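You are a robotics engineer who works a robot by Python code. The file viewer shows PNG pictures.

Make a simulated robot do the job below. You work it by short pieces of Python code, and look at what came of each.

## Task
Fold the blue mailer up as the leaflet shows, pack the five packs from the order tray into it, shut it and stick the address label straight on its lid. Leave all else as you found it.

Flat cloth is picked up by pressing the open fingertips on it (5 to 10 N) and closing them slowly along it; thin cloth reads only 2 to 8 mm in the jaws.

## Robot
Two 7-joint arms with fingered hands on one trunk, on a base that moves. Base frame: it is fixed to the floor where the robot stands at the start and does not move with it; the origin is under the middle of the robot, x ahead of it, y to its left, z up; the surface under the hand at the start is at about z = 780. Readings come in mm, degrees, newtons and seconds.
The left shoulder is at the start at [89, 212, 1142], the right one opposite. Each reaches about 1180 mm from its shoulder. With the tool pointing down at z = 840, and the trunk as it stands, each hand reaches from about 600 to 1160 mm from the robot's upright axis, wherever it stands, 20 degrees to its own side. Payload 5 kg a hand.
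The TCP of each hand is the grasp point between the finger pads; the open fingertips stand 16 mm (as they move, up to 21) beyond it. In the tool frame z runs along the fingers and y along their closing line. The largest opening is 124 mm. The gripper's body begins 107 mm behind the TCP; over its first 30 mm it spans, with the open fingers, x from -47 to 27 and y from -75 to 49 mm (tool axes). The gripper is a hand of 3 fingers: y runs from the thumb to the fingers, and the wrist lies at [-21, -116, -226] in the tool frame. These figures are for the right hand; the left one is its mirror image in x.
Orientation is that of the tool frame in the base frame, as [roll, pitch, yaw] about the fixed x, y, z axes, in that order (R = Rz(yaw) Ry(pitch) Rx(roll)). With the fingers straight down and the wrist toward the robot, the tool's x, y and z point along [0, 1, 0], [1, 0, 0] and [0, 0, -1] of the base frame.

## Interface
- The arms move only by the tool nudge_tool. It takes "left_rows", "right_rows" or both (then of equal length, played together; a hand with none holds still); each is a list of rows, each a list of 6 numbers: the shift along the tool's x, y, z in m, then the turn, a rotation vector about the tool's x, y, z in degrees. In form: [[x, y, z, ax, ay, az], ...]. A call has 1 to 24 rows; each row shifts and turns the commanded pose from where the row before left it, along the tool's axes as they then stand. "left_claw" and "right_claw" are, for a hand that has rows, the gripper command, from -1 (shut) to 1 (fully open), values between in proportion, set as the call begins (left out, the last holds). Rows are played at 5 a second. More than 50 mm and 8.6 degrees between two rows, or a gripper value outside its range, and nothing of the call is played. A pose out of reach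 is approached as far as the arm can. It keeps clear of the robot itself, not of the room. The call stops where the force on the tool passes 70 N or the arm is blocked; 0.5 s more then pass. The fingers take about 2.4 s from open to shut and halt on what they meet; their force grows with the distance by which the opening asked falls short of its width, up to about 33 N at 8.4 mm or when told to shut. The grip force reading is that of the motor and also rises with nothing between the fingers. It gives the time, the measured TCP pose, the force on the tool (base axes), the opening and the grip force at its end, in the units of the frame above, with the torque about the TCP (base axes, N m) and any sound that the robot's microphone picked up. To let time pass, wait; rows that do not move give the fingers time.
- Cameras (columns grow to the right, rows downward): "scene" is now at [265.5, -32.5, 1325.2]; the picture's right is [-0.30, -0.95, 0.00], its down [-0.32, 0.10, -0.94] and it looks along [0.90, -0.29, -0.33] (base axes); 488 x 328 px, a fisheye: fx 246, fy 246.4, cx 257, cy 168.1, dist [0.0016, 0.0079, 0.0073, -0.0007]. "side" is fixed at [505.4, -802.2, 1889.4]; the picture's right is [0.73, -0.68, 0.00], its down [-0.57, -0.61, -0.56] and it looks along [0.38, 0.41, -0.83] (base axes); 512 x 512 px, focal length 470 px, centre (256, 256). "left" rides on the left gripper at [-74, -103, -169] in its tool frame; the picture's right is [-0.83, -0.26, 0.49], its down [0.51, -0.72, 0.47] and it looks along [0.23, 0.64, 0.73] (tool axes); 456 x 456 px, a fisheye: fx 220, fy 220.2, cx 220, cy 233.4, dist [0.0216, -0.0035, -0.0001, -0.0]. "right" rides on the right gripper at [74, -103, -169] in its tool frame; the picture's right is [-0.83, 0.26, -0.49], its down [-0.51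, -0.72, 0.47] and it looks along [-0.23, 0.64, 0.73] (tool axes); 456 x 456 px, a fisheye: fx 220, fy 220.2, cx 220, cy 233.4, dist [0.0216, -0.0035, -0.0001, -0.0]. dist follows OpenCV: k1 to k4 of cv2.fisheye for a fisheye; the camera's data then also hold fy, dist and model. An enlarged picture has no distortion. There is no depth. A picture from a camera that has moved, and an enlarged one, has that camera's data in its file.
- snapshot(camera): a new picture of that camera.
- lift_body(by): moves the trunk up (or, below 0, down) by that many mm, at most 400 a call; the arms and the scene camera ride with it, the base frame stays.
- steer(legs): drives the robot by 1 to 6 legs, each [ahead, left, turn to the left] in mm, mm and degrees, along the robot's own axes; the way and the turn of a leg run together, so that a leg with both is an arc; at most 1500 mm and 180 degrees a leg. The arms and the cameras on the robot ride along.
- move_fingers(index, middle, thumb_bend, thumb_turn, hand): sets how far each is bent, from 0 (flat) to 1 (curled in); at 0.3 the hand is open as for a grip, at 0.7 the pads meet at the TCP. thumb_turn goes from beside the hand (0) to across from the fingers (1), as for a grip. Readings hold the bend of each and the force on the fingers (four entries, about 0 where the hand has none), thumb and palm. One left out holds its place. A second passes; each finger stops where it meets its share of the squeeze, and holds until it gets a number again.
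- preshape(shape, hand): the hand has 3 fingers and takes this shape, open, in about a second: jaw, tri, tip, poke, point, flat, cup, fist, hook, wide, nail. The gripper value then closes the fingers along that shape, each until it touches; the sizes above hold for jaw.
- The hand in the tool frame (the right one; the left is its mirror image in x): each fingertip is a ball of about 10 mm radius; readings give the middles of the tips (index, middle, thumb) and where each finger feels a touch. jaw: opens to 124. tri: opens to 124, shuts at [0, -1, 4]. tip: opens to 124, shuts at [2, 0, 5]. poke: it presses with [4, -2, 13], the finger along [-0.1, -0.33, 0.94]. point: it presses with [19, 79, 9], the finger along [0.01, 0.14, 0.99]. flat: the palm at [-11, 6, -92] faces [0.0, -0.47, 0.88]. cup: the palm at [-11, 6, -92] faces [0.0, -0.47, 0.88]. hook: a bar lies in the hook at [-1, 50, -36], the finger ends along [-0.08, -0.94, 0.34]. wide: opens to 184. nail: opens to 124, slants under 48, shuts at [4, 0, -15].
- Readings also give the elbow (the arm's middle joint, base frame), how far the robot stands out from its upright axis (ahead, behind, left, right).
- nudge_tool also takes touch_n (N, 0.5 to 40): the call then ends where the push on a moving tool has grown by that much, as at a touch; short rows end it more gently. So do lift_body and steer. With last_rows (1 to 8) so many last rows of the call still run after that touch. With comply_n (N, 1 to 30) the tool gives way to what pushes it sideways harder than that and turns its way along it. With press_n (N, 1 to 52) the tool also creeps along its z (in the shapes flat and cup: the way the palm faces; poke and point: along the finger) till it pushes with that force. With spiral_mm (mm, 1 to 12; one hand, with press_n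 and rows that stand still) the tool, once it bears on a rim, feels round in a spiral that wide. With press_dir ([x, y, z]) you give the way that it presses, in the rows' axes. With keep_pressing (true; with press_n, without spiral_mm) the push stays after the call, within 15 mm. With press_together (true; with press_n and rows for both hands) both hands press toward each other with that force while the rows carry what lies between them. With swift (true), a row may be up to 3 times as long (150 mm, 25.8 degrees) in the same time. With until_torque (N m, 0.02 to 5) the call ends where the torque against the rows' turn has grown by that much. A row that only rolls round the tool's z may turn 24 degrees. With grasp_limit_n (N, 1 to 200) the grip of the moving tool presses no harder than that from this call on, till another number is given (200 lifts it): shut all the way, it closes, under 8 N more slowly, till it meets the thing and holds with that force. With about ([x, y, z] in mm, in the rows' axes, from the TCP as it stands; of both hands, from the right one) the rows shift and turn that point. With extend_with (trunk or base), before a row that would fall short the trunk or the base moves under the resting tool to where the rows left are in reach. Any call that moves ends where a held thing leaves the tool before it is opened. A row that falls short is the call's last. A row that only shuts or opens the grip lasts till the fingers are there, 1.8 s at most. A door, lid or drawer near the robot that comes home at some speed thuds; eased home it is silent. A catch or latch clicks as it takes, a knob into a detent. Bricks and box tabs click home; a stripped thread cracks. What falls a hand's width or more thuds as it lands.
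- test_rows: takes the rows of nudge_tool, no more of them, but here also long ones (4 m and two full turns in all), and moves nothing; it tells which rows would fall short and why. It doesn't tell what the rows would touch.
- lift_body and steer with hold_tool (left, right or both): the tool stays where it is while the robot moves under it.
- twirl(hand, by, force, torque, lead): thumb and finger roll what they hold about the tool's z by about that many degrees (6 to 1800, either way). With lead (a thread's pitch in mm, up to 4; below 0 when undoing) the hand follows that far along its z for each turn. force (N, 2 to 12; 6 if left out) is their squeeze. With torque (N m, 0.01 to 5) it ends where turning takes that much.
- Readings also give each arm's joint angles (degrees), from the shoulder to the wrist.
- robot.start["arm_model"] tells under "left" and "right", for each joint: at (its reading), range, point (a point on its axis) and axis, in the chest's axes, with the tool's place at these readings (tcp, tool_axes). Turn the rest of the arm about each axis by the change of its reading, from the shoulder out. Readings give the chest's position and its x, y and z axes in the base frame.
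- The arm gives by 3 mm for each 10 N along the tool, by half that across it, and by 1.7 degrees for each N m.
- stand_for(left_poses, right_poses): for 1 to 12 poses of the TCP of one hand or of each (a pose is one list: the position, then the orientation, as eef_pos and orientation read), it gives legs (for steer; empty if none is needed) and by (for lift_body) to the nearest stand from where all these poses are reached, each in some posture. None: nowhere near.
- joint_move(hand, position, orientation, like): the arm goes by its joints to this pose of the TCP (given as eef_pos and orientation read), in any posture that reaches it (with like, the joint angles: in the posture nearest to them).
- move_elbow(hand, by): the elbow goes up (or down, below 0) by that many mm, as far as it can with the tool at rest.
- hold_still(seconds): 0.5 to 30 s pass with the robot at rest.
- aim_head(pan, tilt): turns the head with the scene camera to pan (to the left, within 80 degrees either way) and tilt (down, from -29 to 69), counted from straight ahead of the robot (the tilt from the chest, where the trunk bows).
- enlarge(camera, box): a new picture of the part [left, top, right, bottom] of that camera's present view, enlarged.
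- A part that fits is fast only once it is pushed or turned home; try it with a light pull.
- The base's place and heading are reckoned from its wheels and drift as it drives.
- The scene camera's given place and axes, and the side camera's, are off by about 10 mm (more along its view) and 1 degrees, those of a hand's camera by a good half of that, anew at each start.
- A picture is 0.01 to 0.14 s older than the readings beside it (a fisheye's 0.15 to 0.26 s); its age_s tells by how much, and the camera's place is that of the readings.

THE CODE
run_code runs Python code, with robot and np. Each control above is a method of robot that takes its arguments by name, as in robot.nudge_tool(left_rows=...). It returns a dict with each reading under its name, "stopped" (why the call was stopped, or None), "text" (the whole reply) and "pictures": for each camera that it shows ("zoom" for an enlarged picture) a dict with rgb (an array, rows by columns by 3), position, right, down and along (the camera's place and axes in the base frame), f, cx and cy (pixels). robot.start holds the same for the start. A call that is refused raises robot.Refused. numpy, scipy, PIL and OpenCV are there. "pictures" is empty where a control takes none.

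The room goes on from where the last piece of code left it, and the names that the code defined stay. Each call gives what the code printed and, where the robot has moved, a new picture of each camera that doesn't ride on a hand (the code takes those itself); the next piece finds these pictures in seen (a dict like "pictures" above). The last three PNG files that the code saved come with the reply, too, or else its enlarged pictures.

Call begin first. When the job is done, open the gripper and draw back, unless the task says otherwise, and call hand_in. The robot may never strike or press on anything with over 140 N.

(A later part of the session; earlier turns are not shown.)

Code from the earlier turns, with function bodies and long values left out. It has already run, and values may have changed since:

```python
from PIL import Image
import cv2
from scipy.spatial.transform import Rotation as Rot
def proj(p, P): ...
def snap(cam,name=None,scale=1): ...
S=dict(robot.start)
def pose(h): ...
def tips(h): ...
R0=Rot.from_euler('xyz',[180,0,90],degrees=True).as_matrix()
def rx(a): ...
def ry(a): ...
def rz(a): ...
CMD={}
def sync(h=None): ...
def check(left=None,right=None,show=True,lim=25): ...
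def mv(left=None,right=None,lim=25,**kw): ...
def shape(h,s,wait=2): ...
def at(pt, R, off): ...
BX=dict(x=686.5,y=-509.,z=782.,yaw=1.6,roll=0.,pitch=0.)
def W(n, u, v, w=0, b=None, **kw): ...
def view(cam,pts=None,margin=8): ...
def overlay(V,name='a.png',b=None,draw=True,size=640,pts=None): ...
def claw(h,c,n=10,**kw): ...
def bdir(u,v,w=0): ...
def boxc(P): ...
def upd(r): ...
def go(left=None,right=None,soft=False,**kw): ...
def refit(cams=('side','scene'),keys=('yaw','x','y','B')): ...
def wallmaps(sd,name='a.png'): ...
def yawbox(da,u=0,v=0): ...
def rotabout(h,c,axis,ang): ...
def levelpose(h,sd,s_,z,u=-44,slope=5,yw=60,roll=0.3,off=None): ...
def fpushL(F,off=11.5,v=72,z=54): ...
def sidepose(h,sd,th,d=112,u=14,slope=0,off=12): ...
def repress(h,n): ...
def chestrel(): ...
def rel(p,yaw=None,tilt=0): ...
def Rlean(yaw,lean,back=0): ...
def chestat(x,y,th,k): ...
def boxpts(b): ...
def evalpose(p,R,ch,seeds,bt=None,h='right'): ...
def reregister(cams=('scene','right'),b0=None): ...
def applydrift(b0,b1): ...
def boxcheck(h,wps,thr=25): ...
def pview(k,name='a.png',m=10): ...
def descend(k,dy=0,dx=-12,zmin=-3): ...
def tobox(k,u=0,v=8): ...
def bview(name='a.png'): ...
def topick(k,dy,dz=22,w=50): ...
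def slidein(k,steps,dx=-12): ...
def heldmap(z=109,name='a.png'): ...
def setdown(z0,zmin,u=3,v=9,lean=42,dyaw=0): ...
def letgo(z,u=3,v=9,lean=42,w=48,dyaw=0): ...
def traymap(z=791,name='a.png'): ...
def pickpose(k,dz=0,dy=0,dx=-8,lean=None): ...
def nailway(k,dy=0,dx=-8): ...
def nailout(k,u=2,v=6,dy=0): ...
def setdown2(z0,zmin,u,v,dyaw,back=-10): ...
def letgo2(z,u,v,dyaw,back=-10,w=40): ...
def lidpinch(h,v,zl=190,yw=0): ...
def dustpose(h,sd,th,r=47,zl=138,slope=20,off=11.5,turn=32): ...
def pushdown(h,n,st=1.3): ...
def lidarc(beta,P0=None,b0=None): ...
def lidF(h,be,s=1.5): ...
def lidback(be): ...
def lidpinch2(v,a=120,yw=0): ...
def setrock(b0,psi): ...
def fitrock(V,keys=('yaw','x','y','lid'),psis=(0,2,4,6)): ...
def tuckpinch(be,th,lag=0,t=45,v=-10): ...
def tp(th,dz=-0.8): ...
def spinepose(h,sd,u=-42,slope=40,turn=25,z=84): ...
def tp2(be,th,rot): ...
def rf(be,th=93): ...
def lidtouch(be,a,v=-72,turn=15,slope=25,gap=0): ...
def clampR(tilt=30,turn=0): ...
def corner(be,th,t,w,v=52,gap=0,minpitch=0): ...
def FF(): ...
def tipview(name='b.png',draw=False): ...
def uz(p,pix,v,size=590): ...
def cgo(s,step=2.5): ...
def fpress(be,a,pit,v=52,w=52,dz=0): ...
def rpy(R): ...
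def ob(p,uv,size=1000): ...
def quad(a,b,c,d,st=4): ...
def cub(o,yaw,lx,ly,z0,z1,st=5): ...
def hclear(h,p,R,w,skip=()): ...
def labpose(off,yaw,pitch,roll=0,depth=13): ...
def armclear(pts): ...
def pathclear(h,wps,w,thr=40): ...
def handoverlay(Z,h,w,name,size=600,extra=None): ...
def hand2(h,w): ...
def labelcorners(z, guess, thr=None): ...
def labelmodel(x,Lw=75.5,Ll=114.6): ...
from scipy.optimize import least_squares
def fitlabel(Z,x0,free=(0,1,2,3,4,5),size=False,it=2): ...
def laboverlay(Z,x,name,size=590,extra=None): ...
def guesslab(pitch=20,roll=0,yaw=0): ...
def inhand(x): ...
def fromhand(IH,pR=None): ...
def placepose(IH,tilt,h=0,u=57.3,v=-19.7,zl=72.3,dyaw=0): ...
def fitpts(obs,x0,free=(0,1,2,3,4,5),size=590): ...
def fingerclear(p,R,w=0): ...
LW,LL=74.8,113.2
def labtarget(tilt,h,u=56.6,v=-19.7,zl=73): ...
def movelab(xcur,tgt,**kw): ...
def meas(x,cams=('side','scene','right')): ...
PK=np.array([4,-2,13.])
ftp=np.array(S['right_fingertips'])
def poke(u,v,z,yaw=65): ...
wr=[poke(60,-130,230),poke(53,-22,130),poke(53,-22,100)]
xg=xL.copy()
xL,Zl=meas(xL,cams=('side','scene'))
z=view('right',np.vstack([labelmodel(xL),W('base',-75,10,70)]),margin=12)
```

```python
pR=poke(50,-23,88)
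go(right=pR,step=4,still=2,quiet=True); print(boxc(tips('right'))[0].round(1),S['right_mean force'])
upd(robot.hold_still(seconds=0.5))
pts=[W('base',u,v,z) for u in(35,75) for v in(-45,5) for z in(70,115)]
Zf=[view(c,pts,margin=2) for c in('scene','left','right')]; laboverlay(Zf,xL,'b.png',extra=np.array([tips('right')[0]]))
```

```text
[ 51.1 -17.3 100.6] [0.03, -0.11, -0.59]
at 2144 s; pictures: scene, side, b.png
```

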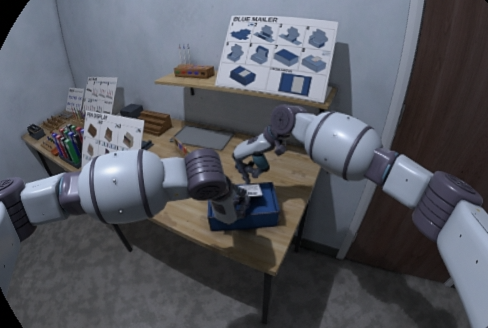

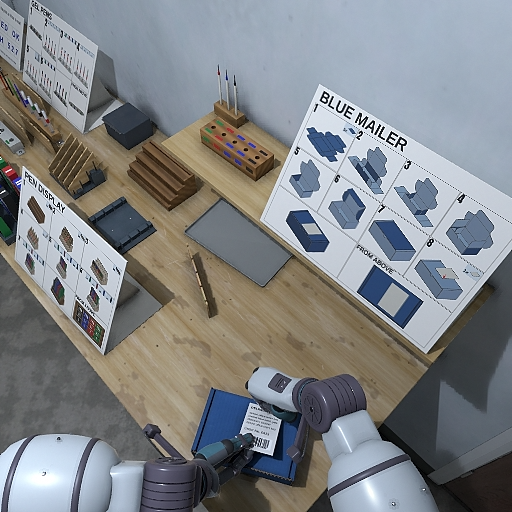

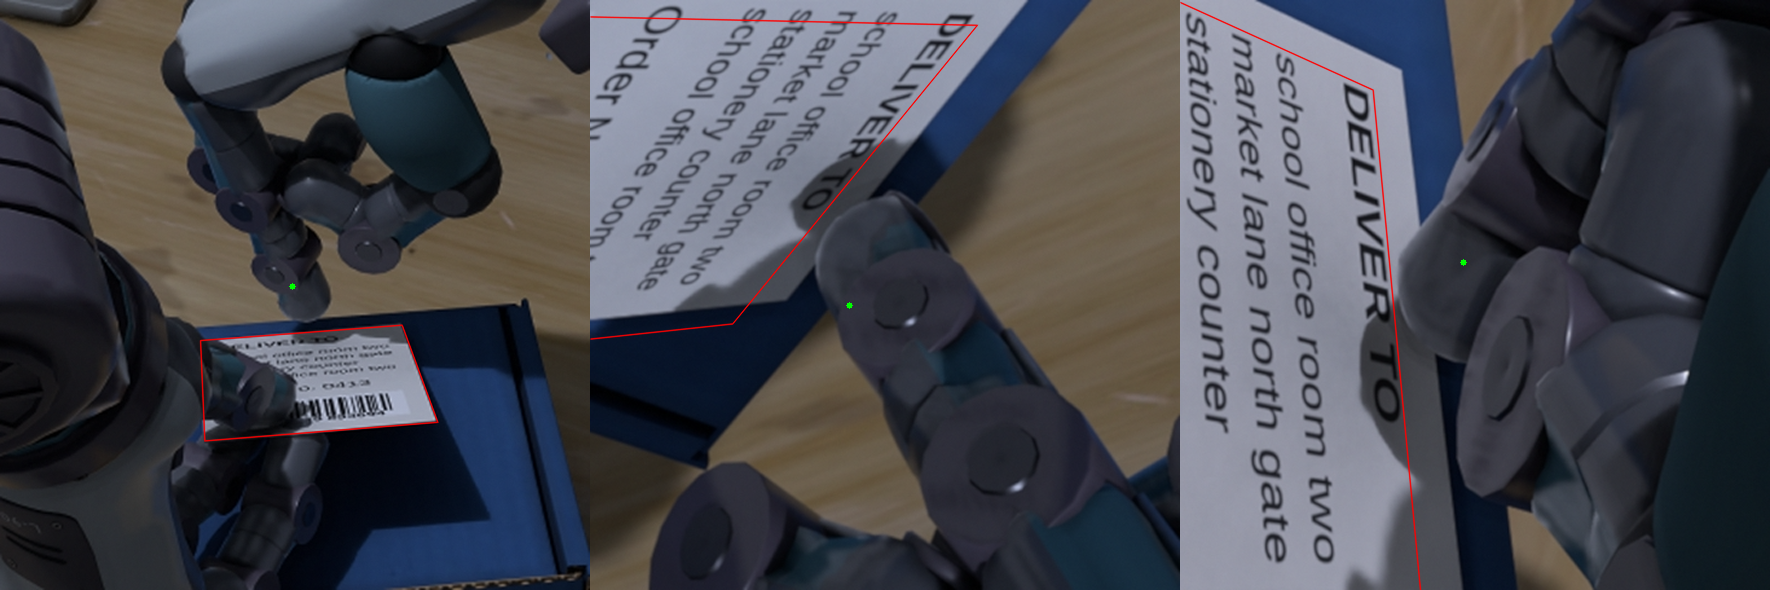

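```python
for z in (82,80,78.5,77,75.5,74,73,72,71,70):
    go(right=poke(53,-23,z),step=3,still=3,quiet=True); F=np.array(S['right_mean force'])@rz(BX['yaw'])
    print(z,F.round(1),S['right_finger forces'][0],np.round(S['left_contact_force'],1))
    if S['right_finger forces'][0]>2.6: break
xL2,Zl=meas(xL,cams=('side','scene'))
Zf=[view(c,labelmodel(xL),margin=12) for c in('left','right')]; overlay(Zf,'a.png',size=700,draw=False)
```

```text
82 [ 0.  -0.1 -0.4] 0.0 [-0.4  0.2  0. ]
80 [-0.2 -0.3 -0.3] 0.0 [ 0.4 -0.1 -0.1]
78.5 [-0.1  0.2 -0.2] 0.0 [-0.6  0.   0.6]
77 [-0.4 -0.1  0.2] 0.0 [ 0.1 -0.3 -0.1]
75.5 [ 0.1 -0.2  0.1] 0.1 [ 0.  -0.2  0.3]
74 [0.5 0.  2. ] 2.7 [-0.6  0.   0. ]
label [ 674.  -595.7  878.2   34.7   26.7    1.4   74.8  113.2] rms 0.36 [[10, 35, 26, 30], [13, 39, 25, 0]]
[[56.5, 17.0, 71.6], [55.4, -57.8, 69.9], [-45.7, -57.4, 120.8], [-44.6, 17.3, 122.5]] dyaw -0.2
at 2150 s; pictures: scene, side, b.png, a.png
```

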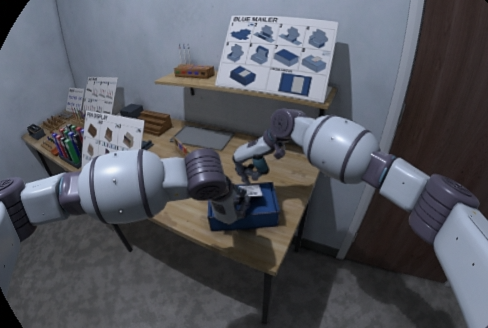

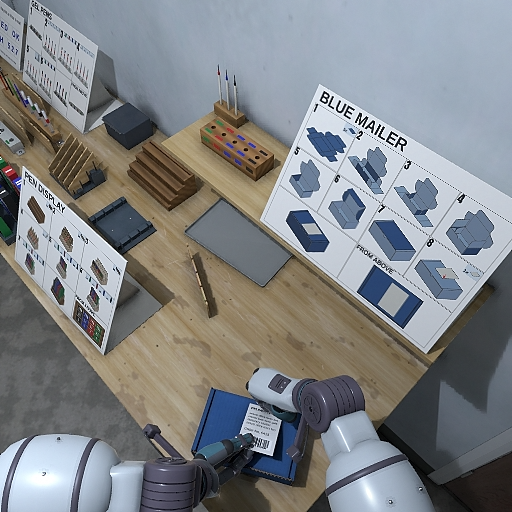

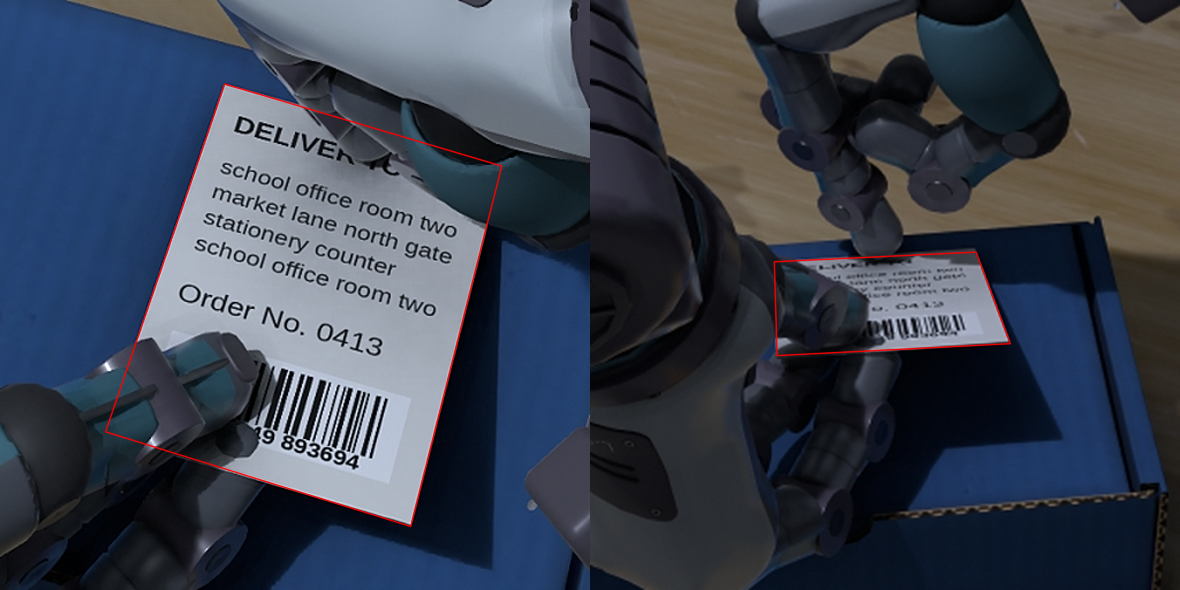

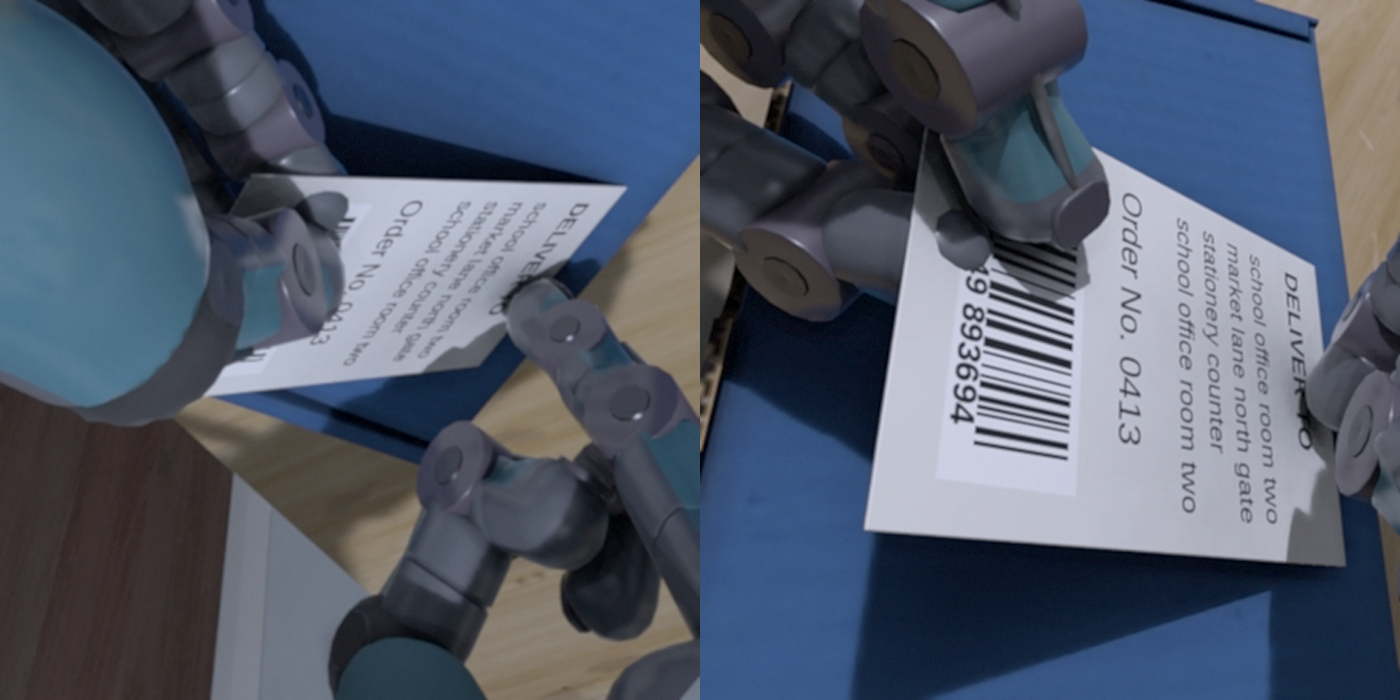

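```python
xL=xL2
p,R=CMD['left']
r=go(left=(p+[0,0,3],R),step=1.5,still=4,quiet=True,soft=True,left_claw=-1+2*11/124); print(r['stopped'],S['left_width'],S['left_finger forces'],S['left_mean force'],S['right_finger forces'][0])
if r['stopped']: sync('left')
upd(robot.hold_still(seconds=0.6)); print(S['left_width'],S['left_finger forces'],S['right_finger forces'][0])
xL,Zl=meas(xL,cams=('side','scene'))
Zf=[view(c,labelmodel(xL),margin=12) for c in('left','right')]; overlay(Zf,'a.png',size=700,draw=False)
```

```text
None 9.2 [0.0, 0.0, 0.0, 0.1, 0.0, 0.1] [0.0, -0.12, -0.17] 0.0
9.1 [0.0, 0.0, 0.0, 0.0, 0.0, 0.0] 0.1
label [ 671.3 -598.1  876.3   31.9   25.2    2.6   74.8  113.2] rms 0.43 [[8, 37, 25, 27], [9, 40, 25, 17]]
[[55.7, 13.8, 71.7], [50.3, -60.7, 68.6], [-52.0, -55.3, 116.9], [-46.6, 19.2, 120.0]] dyaw -3.0
at 2152 s; pictures: scene, side, b.png, a.png
```

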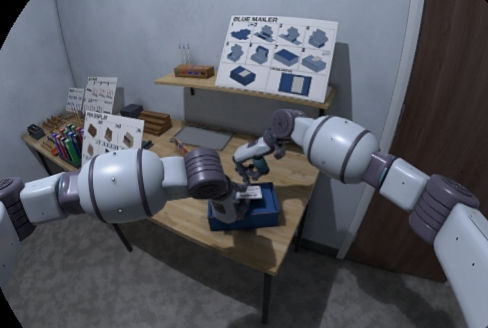

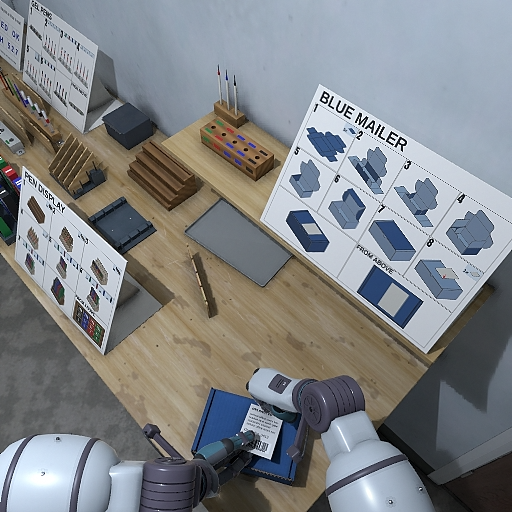

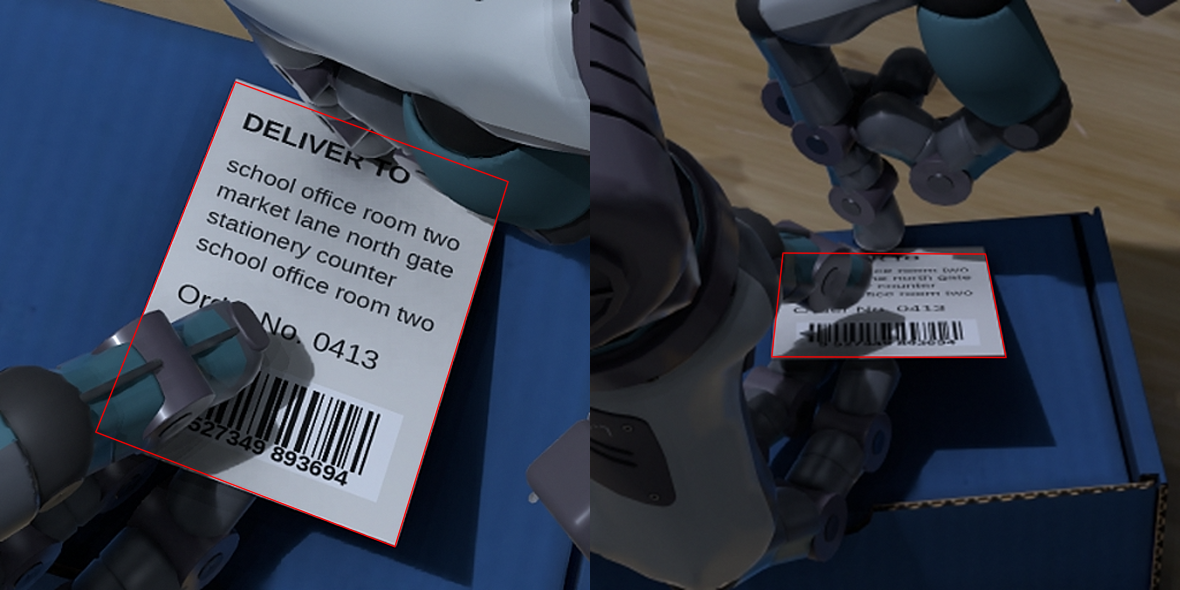

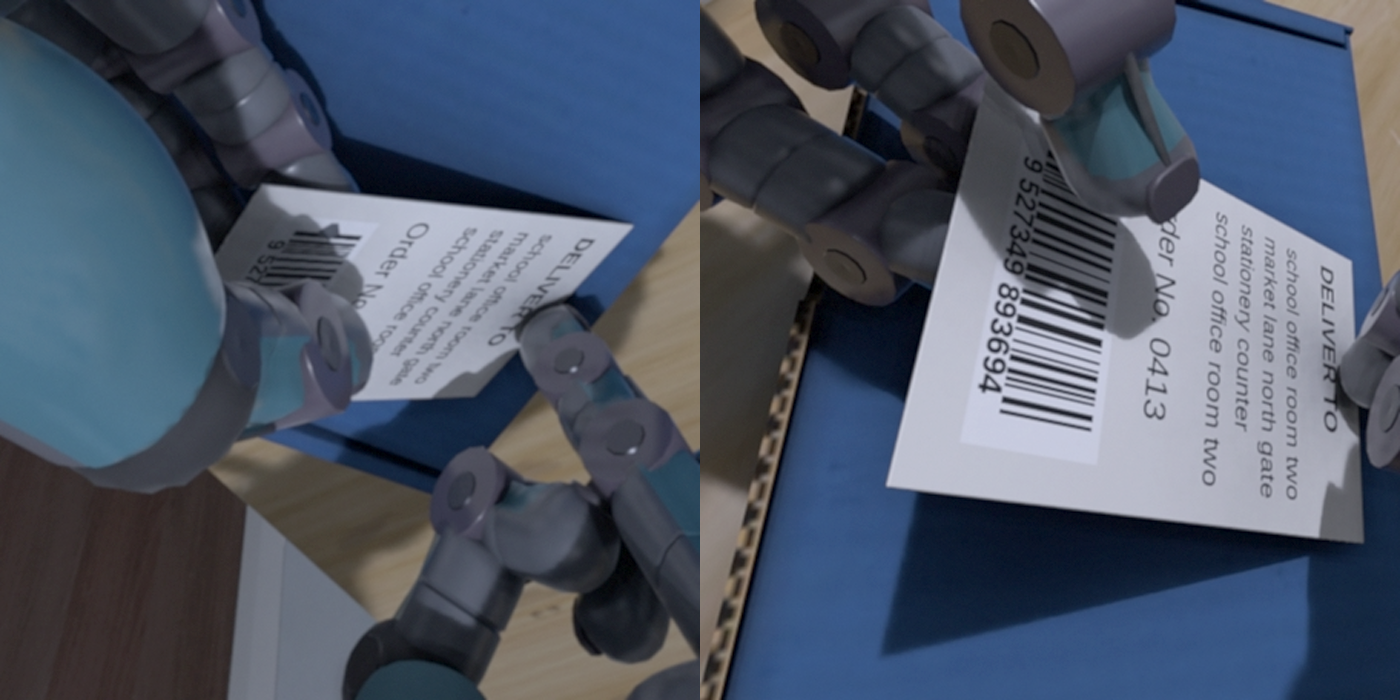

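```python
print(xL,LW,LL,BX)
print(pose('left'),pose('right'))
```

```text
[ 671.3 -598.1  876.3   31.9   25.2    2.6   74.8  113.2] 74.8 113.2 {'x': np.float64(657.966007431183), 'y': np.float64(-582.171835302021), 'z': 782.0, 'yaw': np.float64(34.883561353771874), 'roll': 0.0, 'pitch': 0, 'F': 89.5, 'B': 90.5, 'lid': 90, 'T': 90, 'dL': 89, 'eBL': 90, 'eFL': 90, 'sL': 90, 'pL': 90, 'iL': 90, 'dR': 89, 'eBR': 90.0, 'eFR': 90.0, 'sR': 90, 'pR': 90, 'iR': 90}
(array([ 630. , -595.9,  902.3]), array([[ 0.1, -0.4,  0.9],
       [-1. , -0.1,  0. ],
       [ 0.1, -0.9, -0.4]])) (array([ 719. , -567. ,  871.4]), array([[-1. , -0.2,  0. ],
       [-0.2,  1. ,  0. ],
       [-0. ,  0. , -1. ]]))
at 2152 s; pictures: none, as the robot has not moved
```

```python
x,Z=meas(xL,cams=('side','scene'))
print(x)
for h in ('left','right'):
    print(h,boxc(tips(h)).round(1),S[h+'_width'],S[h+'_finger forces'],S.get(h+'_mean force'))
a=snap('right'); b=snap('left')
Image.fromarray(np.hstack([a['rgb'],b['rgb']]).astype(np.uint8)).resize((1600,800),Image.BICUBIC).save('c.png')
snap('side','d.png',2)
```

```text
label [ 671.3 -598.3  875.8   31.9   25.8    3.7   74.8  113.2] rms 0.44 [[9, 37, 25, 27], [10, 40, 25, 15]]
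[[55.6, 13.7, 71.3], [49.6, -60.7, 66.9], [-52.2, -55.3, 116.3], [-46.1, 19.1, 120.7]] dyaw -3.0
[ 671.3 -598.3  875.8   31.9   25.8    3.7   74.8  113.2]
left [[-28.7  10.8 103.1]
 [-40.5  -7.5 105. ]
 [-21.9  -0.3 132.8]] 9.1 [0.0, 0.0, 0.0, 0.0, 0.0, 0.0] [0.11, -0.13, 0.2]
right [[ 54.6 -19.5  85.9]
 [ 69.  -31.6 146.6]
 [ 49.5 -23.3 138.8]] 0.0 [0.1, 0.1, 0.0, 0.0, 0.1, 0.1] [0.17, -0.24, -0.01]
at 2152 s; pictures: b.png, c.png, d.png
```

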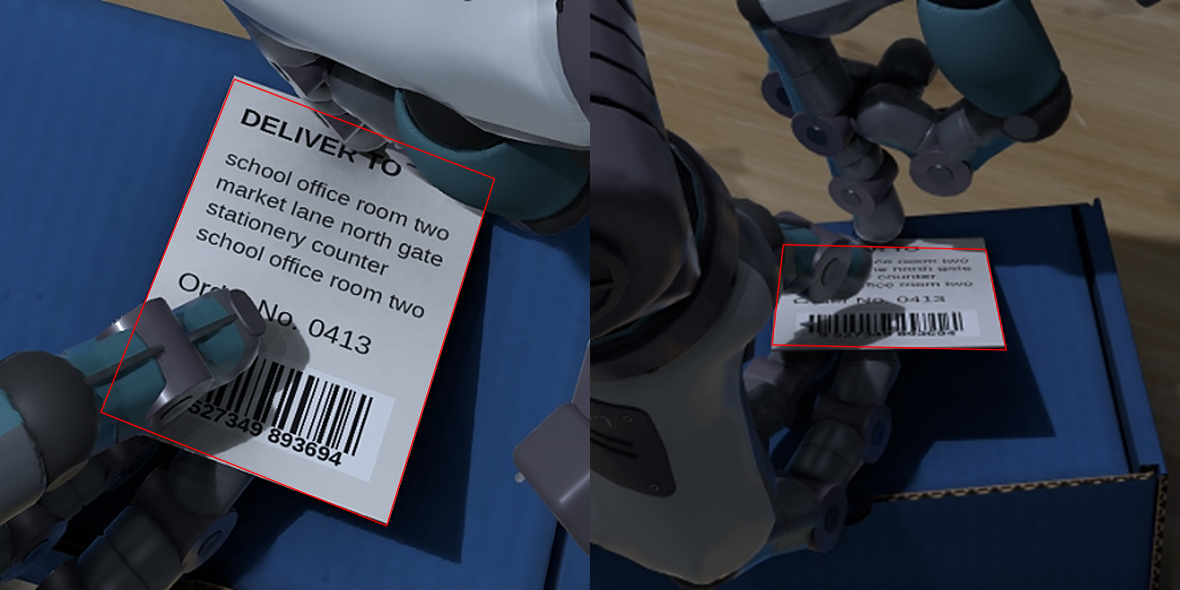

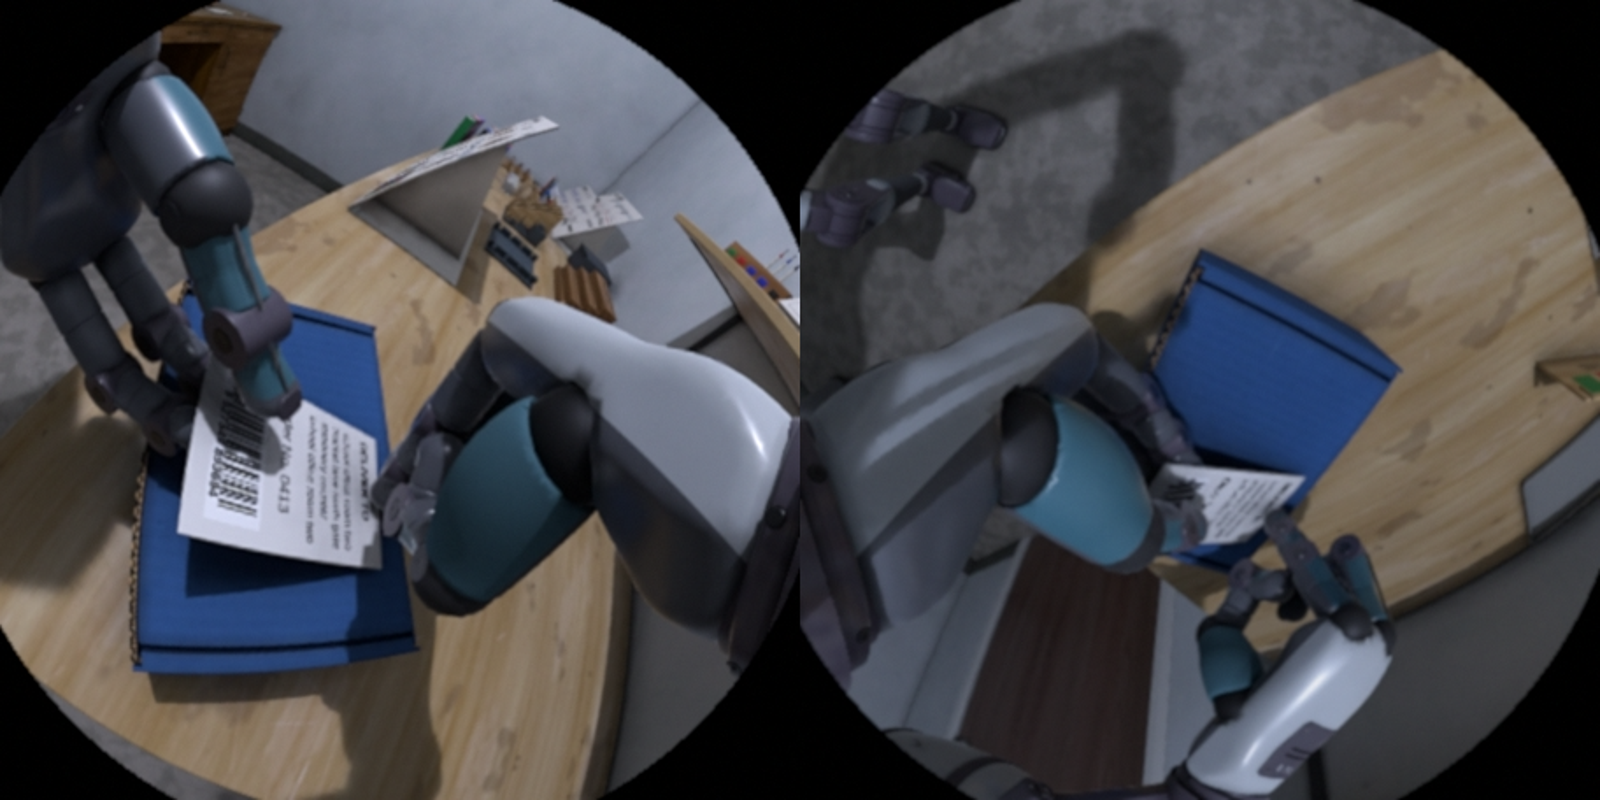

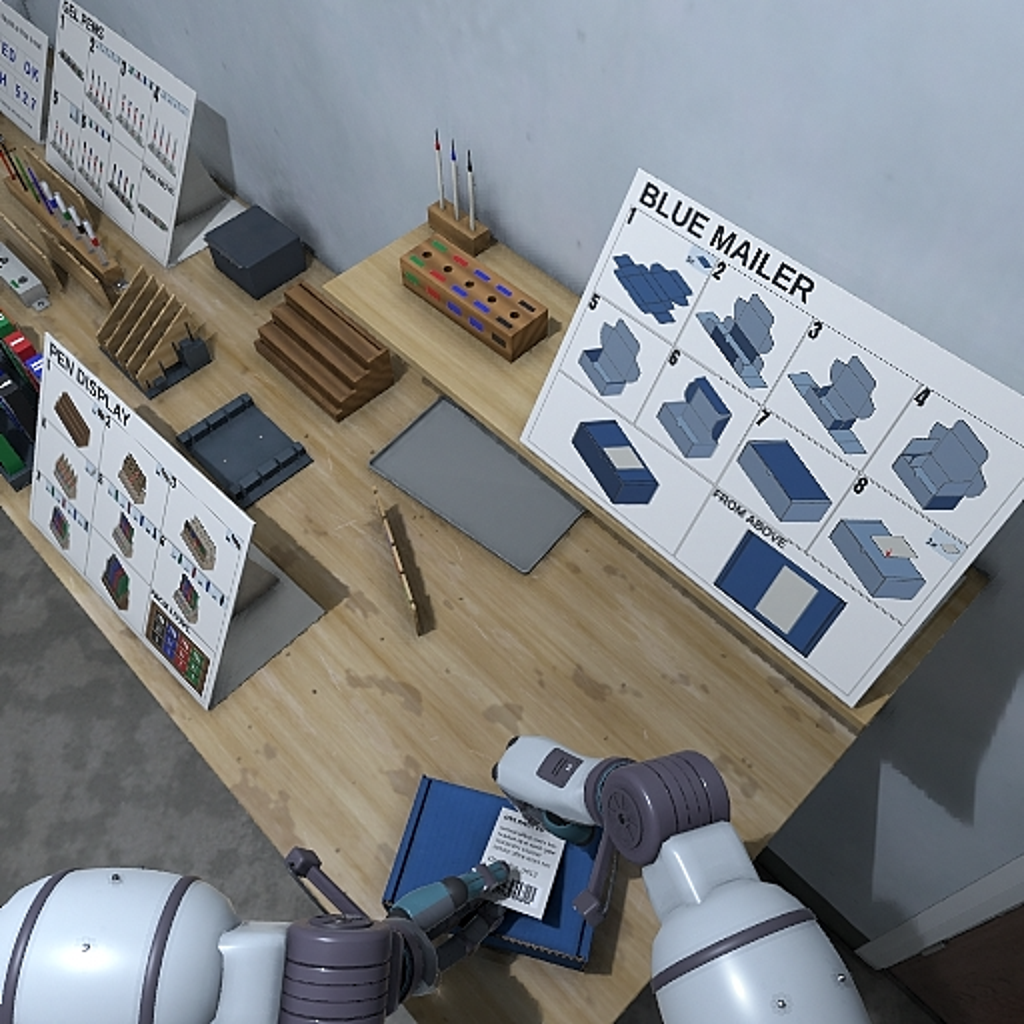

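```python
go(right=(CMD['right'][0]+[0,0,25],None),step=8,quiet=True)
go(left=(CMD['left'][0]+[0,0,-3],None),step=1.5,quiet=True)
claw('left',-1,10,grasp_limit_n=15)
x,Z=meas(np.r_[xL[:5],0,xL[6:]],cams=('side','scene'))
print(S['left_mean force'])
```

```text
left claw -1 w 0.2 grip 15.1 [[-8.8, 6.2, 4.8], [16.3, 9.1, 3.7], [0.1, -8.1, 3.1]] [8.3, 4.1, 0.0, 0.1, 12.5, 0.0] None
label [ 670.3 -597.5  875.6   31.    26.7    5.2   74.8  113.2] rms 0.64 [[17, 40, 24, 31], [18, 40, 24, 0]]
[[55.8, 14.0, 71.2], [47.8, -60.1, 65.2], [-53.2, -53.3, 116.0], [-45.1, 20.8, 122.1]] dyaw -3.9
[-0.01, 0.05, 0.04]
at 2156 s; pictures: scene, side, b.png
```

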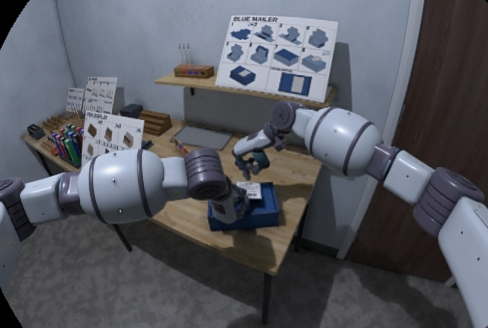

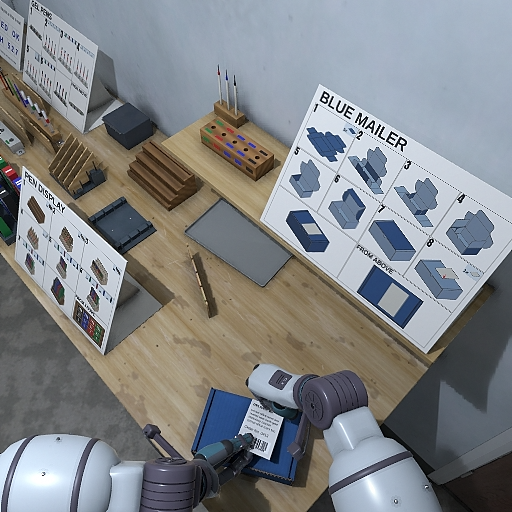

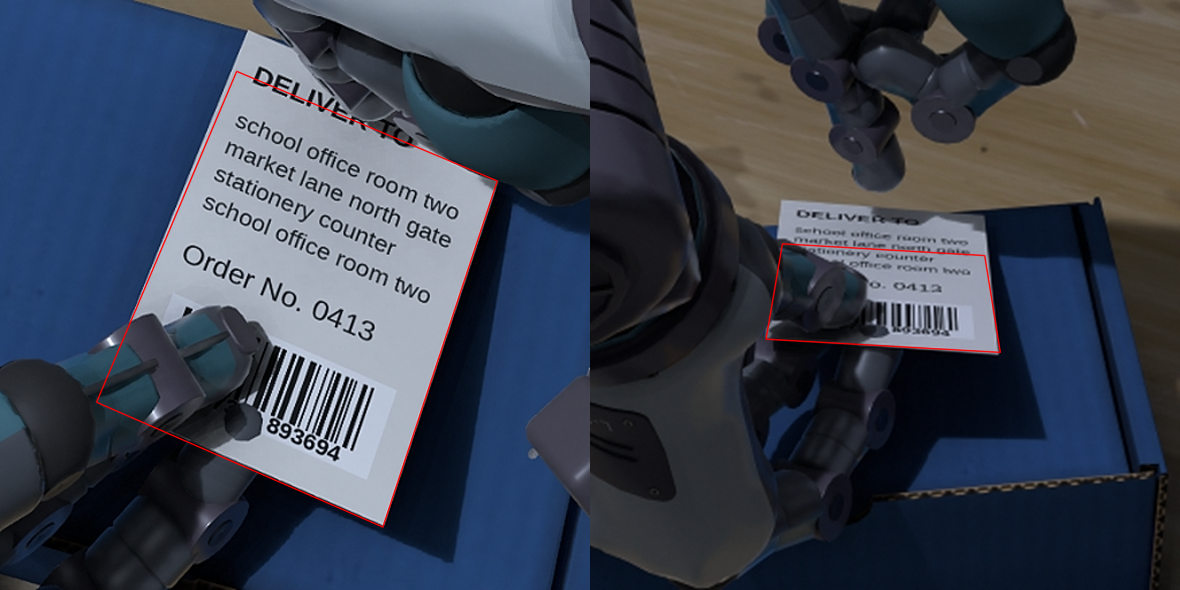

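```python
def cornerfit(Z,obs,x0,size=590):
    x=np.array(x0,float)
    def f(y):
        M=labelmodel(y,LW,LL); out=[]
        for z,o in zip(Z,obs):
            s=size/z['rgb'].shape[0]; uv=(proj(z,M)+0.5)*s-0.5
            for i,q in o.items(): out+=list(uv[i]-q)
        return np.array(out)
    r=least_squares(f,x[:6]); print(r.fun.round(1)); return np.r_[r.x,LW,LL]
x=cornerfit(Z,[{0:(246,30),2:(385,526),3:(96,404)},{0:(190,200),1:(395,207),2:(409,354),3:(177,340)}],xL)
print(x)
x=fitlabel(Z,x,it=3); print(boxc(labelmodel(x,x[6],x[7])).round(1).tolist(),'dyaw',round(x[3]-BX['yaw'],1)); laboverlay(Z,x,'b.png')
xL=x
```

```text
[-0.5 -0.3 -1.1 -0.6  0.4  0.4  1.3 -1.7 -0.3  1.8  1.4 -1.4 -0.7  1.4]
[ 673.5 -596.   883.3   30.9   17.3    4.9   74.8  113.2]
label [ 673.  -596.1  879.6   30.8   21.2    6.4   74.8  113.2] rms 0.68 [[6, 38, 24, 32], [17, 40, 24, 9]]
[[61.2, 13.1, 81.0], [52.8, -60.8, 73.2], [-52.5, -53.2, 114.1], [-44.1, 20.7, 121.9]] dyaw -4.1
at 2156 s; pictures: b.png
```

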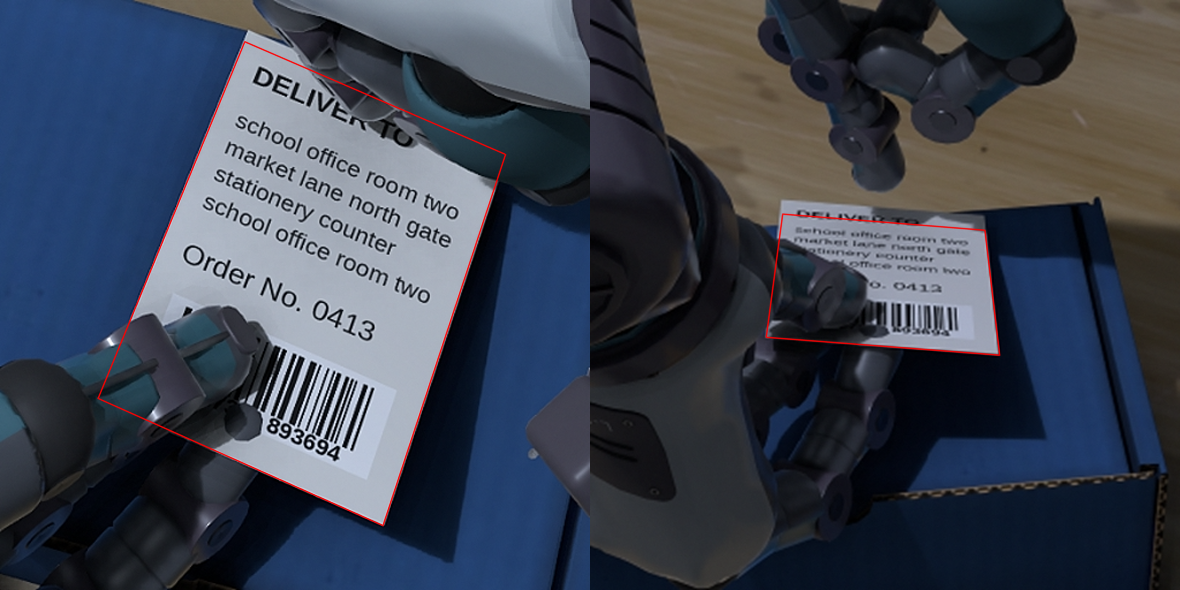

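```python
xL=cornerfit(Z,[{0:(246,30),2:(385,526),3:(96,404)},{0:(190,200),1:(395,207),2:(409,354),3:(177,340)}],xL)
print(boxc(labelmodel(xL,LW,LL)).round(1))
for tl in (18,20,22,25):
    tgt=labtarget(tl,0,zl=71)
    Rc_=rz(xL[3])@ry(xL[4])@rx(xL[5]); D=tgt[1]@Rc_.T; p,R=CMD['left']
    pn=tgt[0]+D@(p-xL[:3]); Rn=D@R; print(tl,fingerclear(pn,Rn),boxc(pn).round(1))
```

```text
[-0.5 -0.3 -1.1 -0.6  0.4  0.4  1.3 -1.7 -0.3  1.8  1.4 -1.4 -0.7  1.4]
[[ 62.3  13.1  87.5]
 [ 55.2 -61.1  81.4]
 [-52.6 -53.6 115.1]
 [-45.5  20.6 121.2]]
18 (np.float64(-6.4), 'middle', array([-77.,   1.,  76.])) [-34.2   3.1 101.1]
20 (np.float64(-3.3), 'middle', array([-77.,   1.,  80.])) [-33.1   3.1 104.3]
22 (np.float64(0.6), 'middle', array([-76.,   1.,  85.])) [-31.9   3.1 107.4]
25 (np.float64(7.0), 'middle', array([-75.,   1.,  92.])) [-29.9   3.1 112. ]
at 2156 s; pictures: none, as the robot has not moved
```

```python
go(right=(CMD['right'][0]+[0,0,30],None),step=10,quiet=True)
xL=movelab(xL,labtarget(24,4,zl=71),step=3,astep=1.5)
x,Z=meas(xL,cams=('side','scene'))
b0=dict(BX); V=refit(keys=('yaw','x','y')); print({k:round(BX[k]-b0[k],2) for k in ('yaw','x','y')})
```

```text
finger clearance (np.float64(8.7), 'middle', array([-76.,   1.,  94.]))
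[0.16, 0.08, 0.2] None
label [ 672.8 -595.   877.6   34.1   24.7    1.6   74.8  113.2] rms 0.22 [[32, 40, 26, 29], [32, 40, 26, 8]]
[[57.1, 17.7, 72.9], [55.2, -57.1, 71.0], [-47.6, -55.7, 118.4], [-45.7, 19.1, 120.3]] dyaw -0.8
{'yaw': 35.5, 'x': 657.3, 'y': -581.4}
{'yaw': np.float64(0.63), 'x': np.float64(-0.65), 'y': np.float64(0.78)}
at 2159 s; pictures: scene, side, b.png
```

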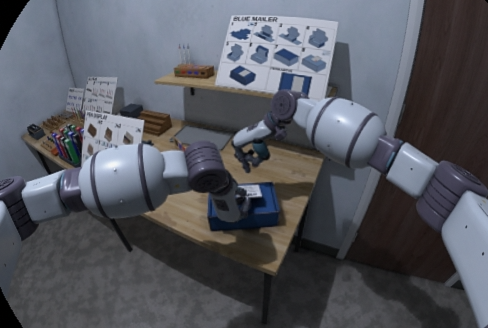

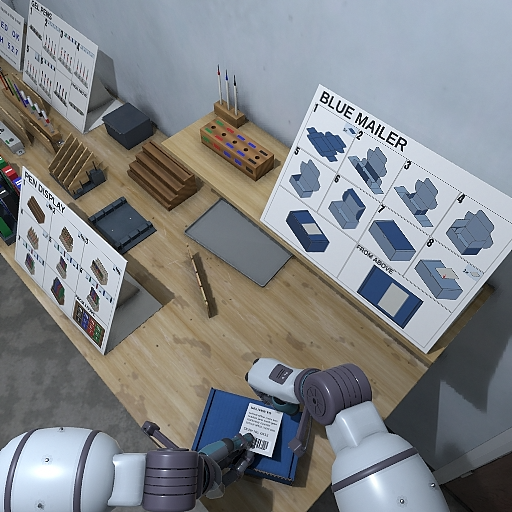

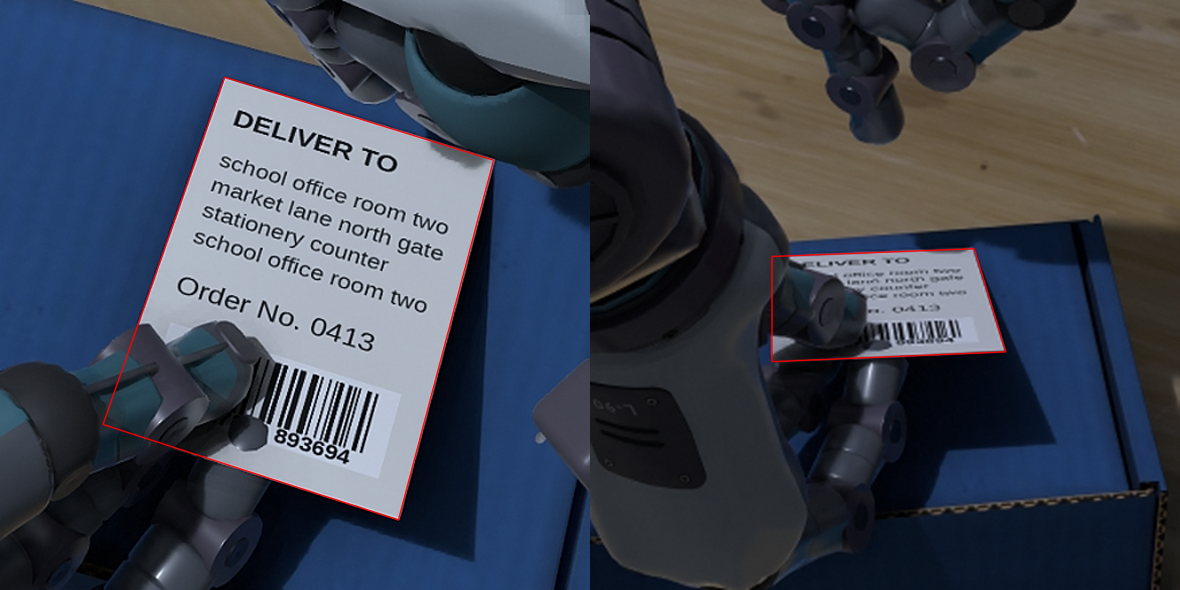

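```python
def rectify(z,h=72,ur=(-90,90),vr=(-125,125),s=5):
    us=np.arange(ur[1],ur[0],-1/s); vs=np.arange(vr[1],vr[0],-1/s)
    U,Vv=np.meshgrid(us,vs,indexing='ij'); P=np.stack([U,Vv,np.full_like(U,h)],-1).reshape(-1,3)@rz(BX['yaw']).T+[BX['x'],BX['y'],782]
    uv=proj(z,P).reshape(U.shape+(2,)).astype(np.float32)
    return cv2.remap(z['rgb'].astype(np.uint8),uv[...,0],uv[...,1],cv2.INTER_CUBIC)
def rgrid(im,ur=(-90,90),vr=(-125,125),s=5,us=(-71,71),vs=(-109,109)):
    im=im.copy()
    for u in us:
        y=int(round((ur[1]-u)*s))
        for x0 in range(0,im.shape[1],24): cv2.line(im,(x0,y),(x0+6,y),(255,0,0),1)
    for v in vs:
        x0=int(round((vr[1]-v)*s))
        for y in range(0,im.shape[0],24): cv2.line(im,(x0,y),(x0,y+6),(255,0,0),1)
    return im
xL=x
z=view('side',margin=6)
im=rectify(z,72); im=(255*(im/255.)**0.7).astype(np.uint8)
Image.fromarray(rgrid(im,us=(-71,71,56.6),vs=(-109,109,17.7,-57.1))).save('b.png')
print(boxc(labelmodel(xL,LW,LL)).round(1))
```

```text
[[ 57.4  16.   72.9]
 [ 54.7 -58.7  71. ]
 [-48.1 -56.2 118.4]
 [-45.4  18.5 120.3]]
at 2159 s; pictures: b.png
```

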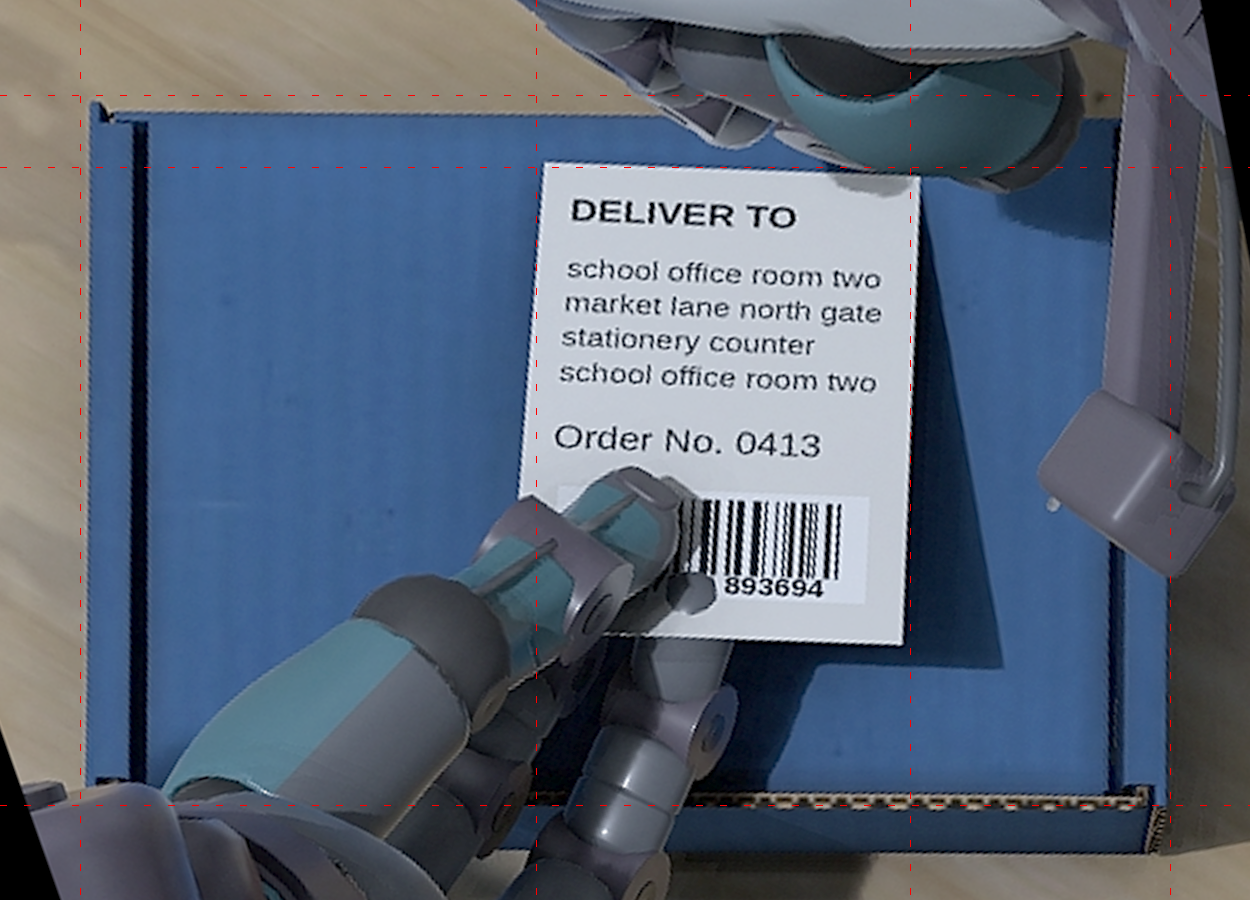

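```python
c=W('base',-1,-0.7,0); BX.update(x=float(c[0]),y=float(c[1]),yaw=35.1)
xL=movelab(xL,labtarget(24,1.5,zl=71),step=1.5,astep=0.7)
x,Z=meas(xL,cams=('side','scene')); xL=x
z=view('side',margin=6)
im=rectify(z,72); im=(255*(im/255.)**0.7).astype(np.uint8)
Image.fromarray(rgrid(im,us=(-71,71,56.6),vs=(-109,109,17.7,-57.1))).save('c.png')
```

```text
finger clearance (np.float64(7.2), 'middle', array([-76.,  -2.,  92.]))
[0.06, 0.02, -0.26] None
label [ 672.2 -596.8  877.6   34.9   24.4   -0.5   74.8  113.2] rms 0.22 [[32, 40, 27, 29], [31, 40, 26, 7]]
[[55.9, 16.8, 71.9], [55.9, -58.0, 72.5], [-47.2, -57.7, 119.3], [-47.2, 17.1, 118.7]] dyaw -0.2
at 2161 s; pictures: scene, side, b.png, c.png
```

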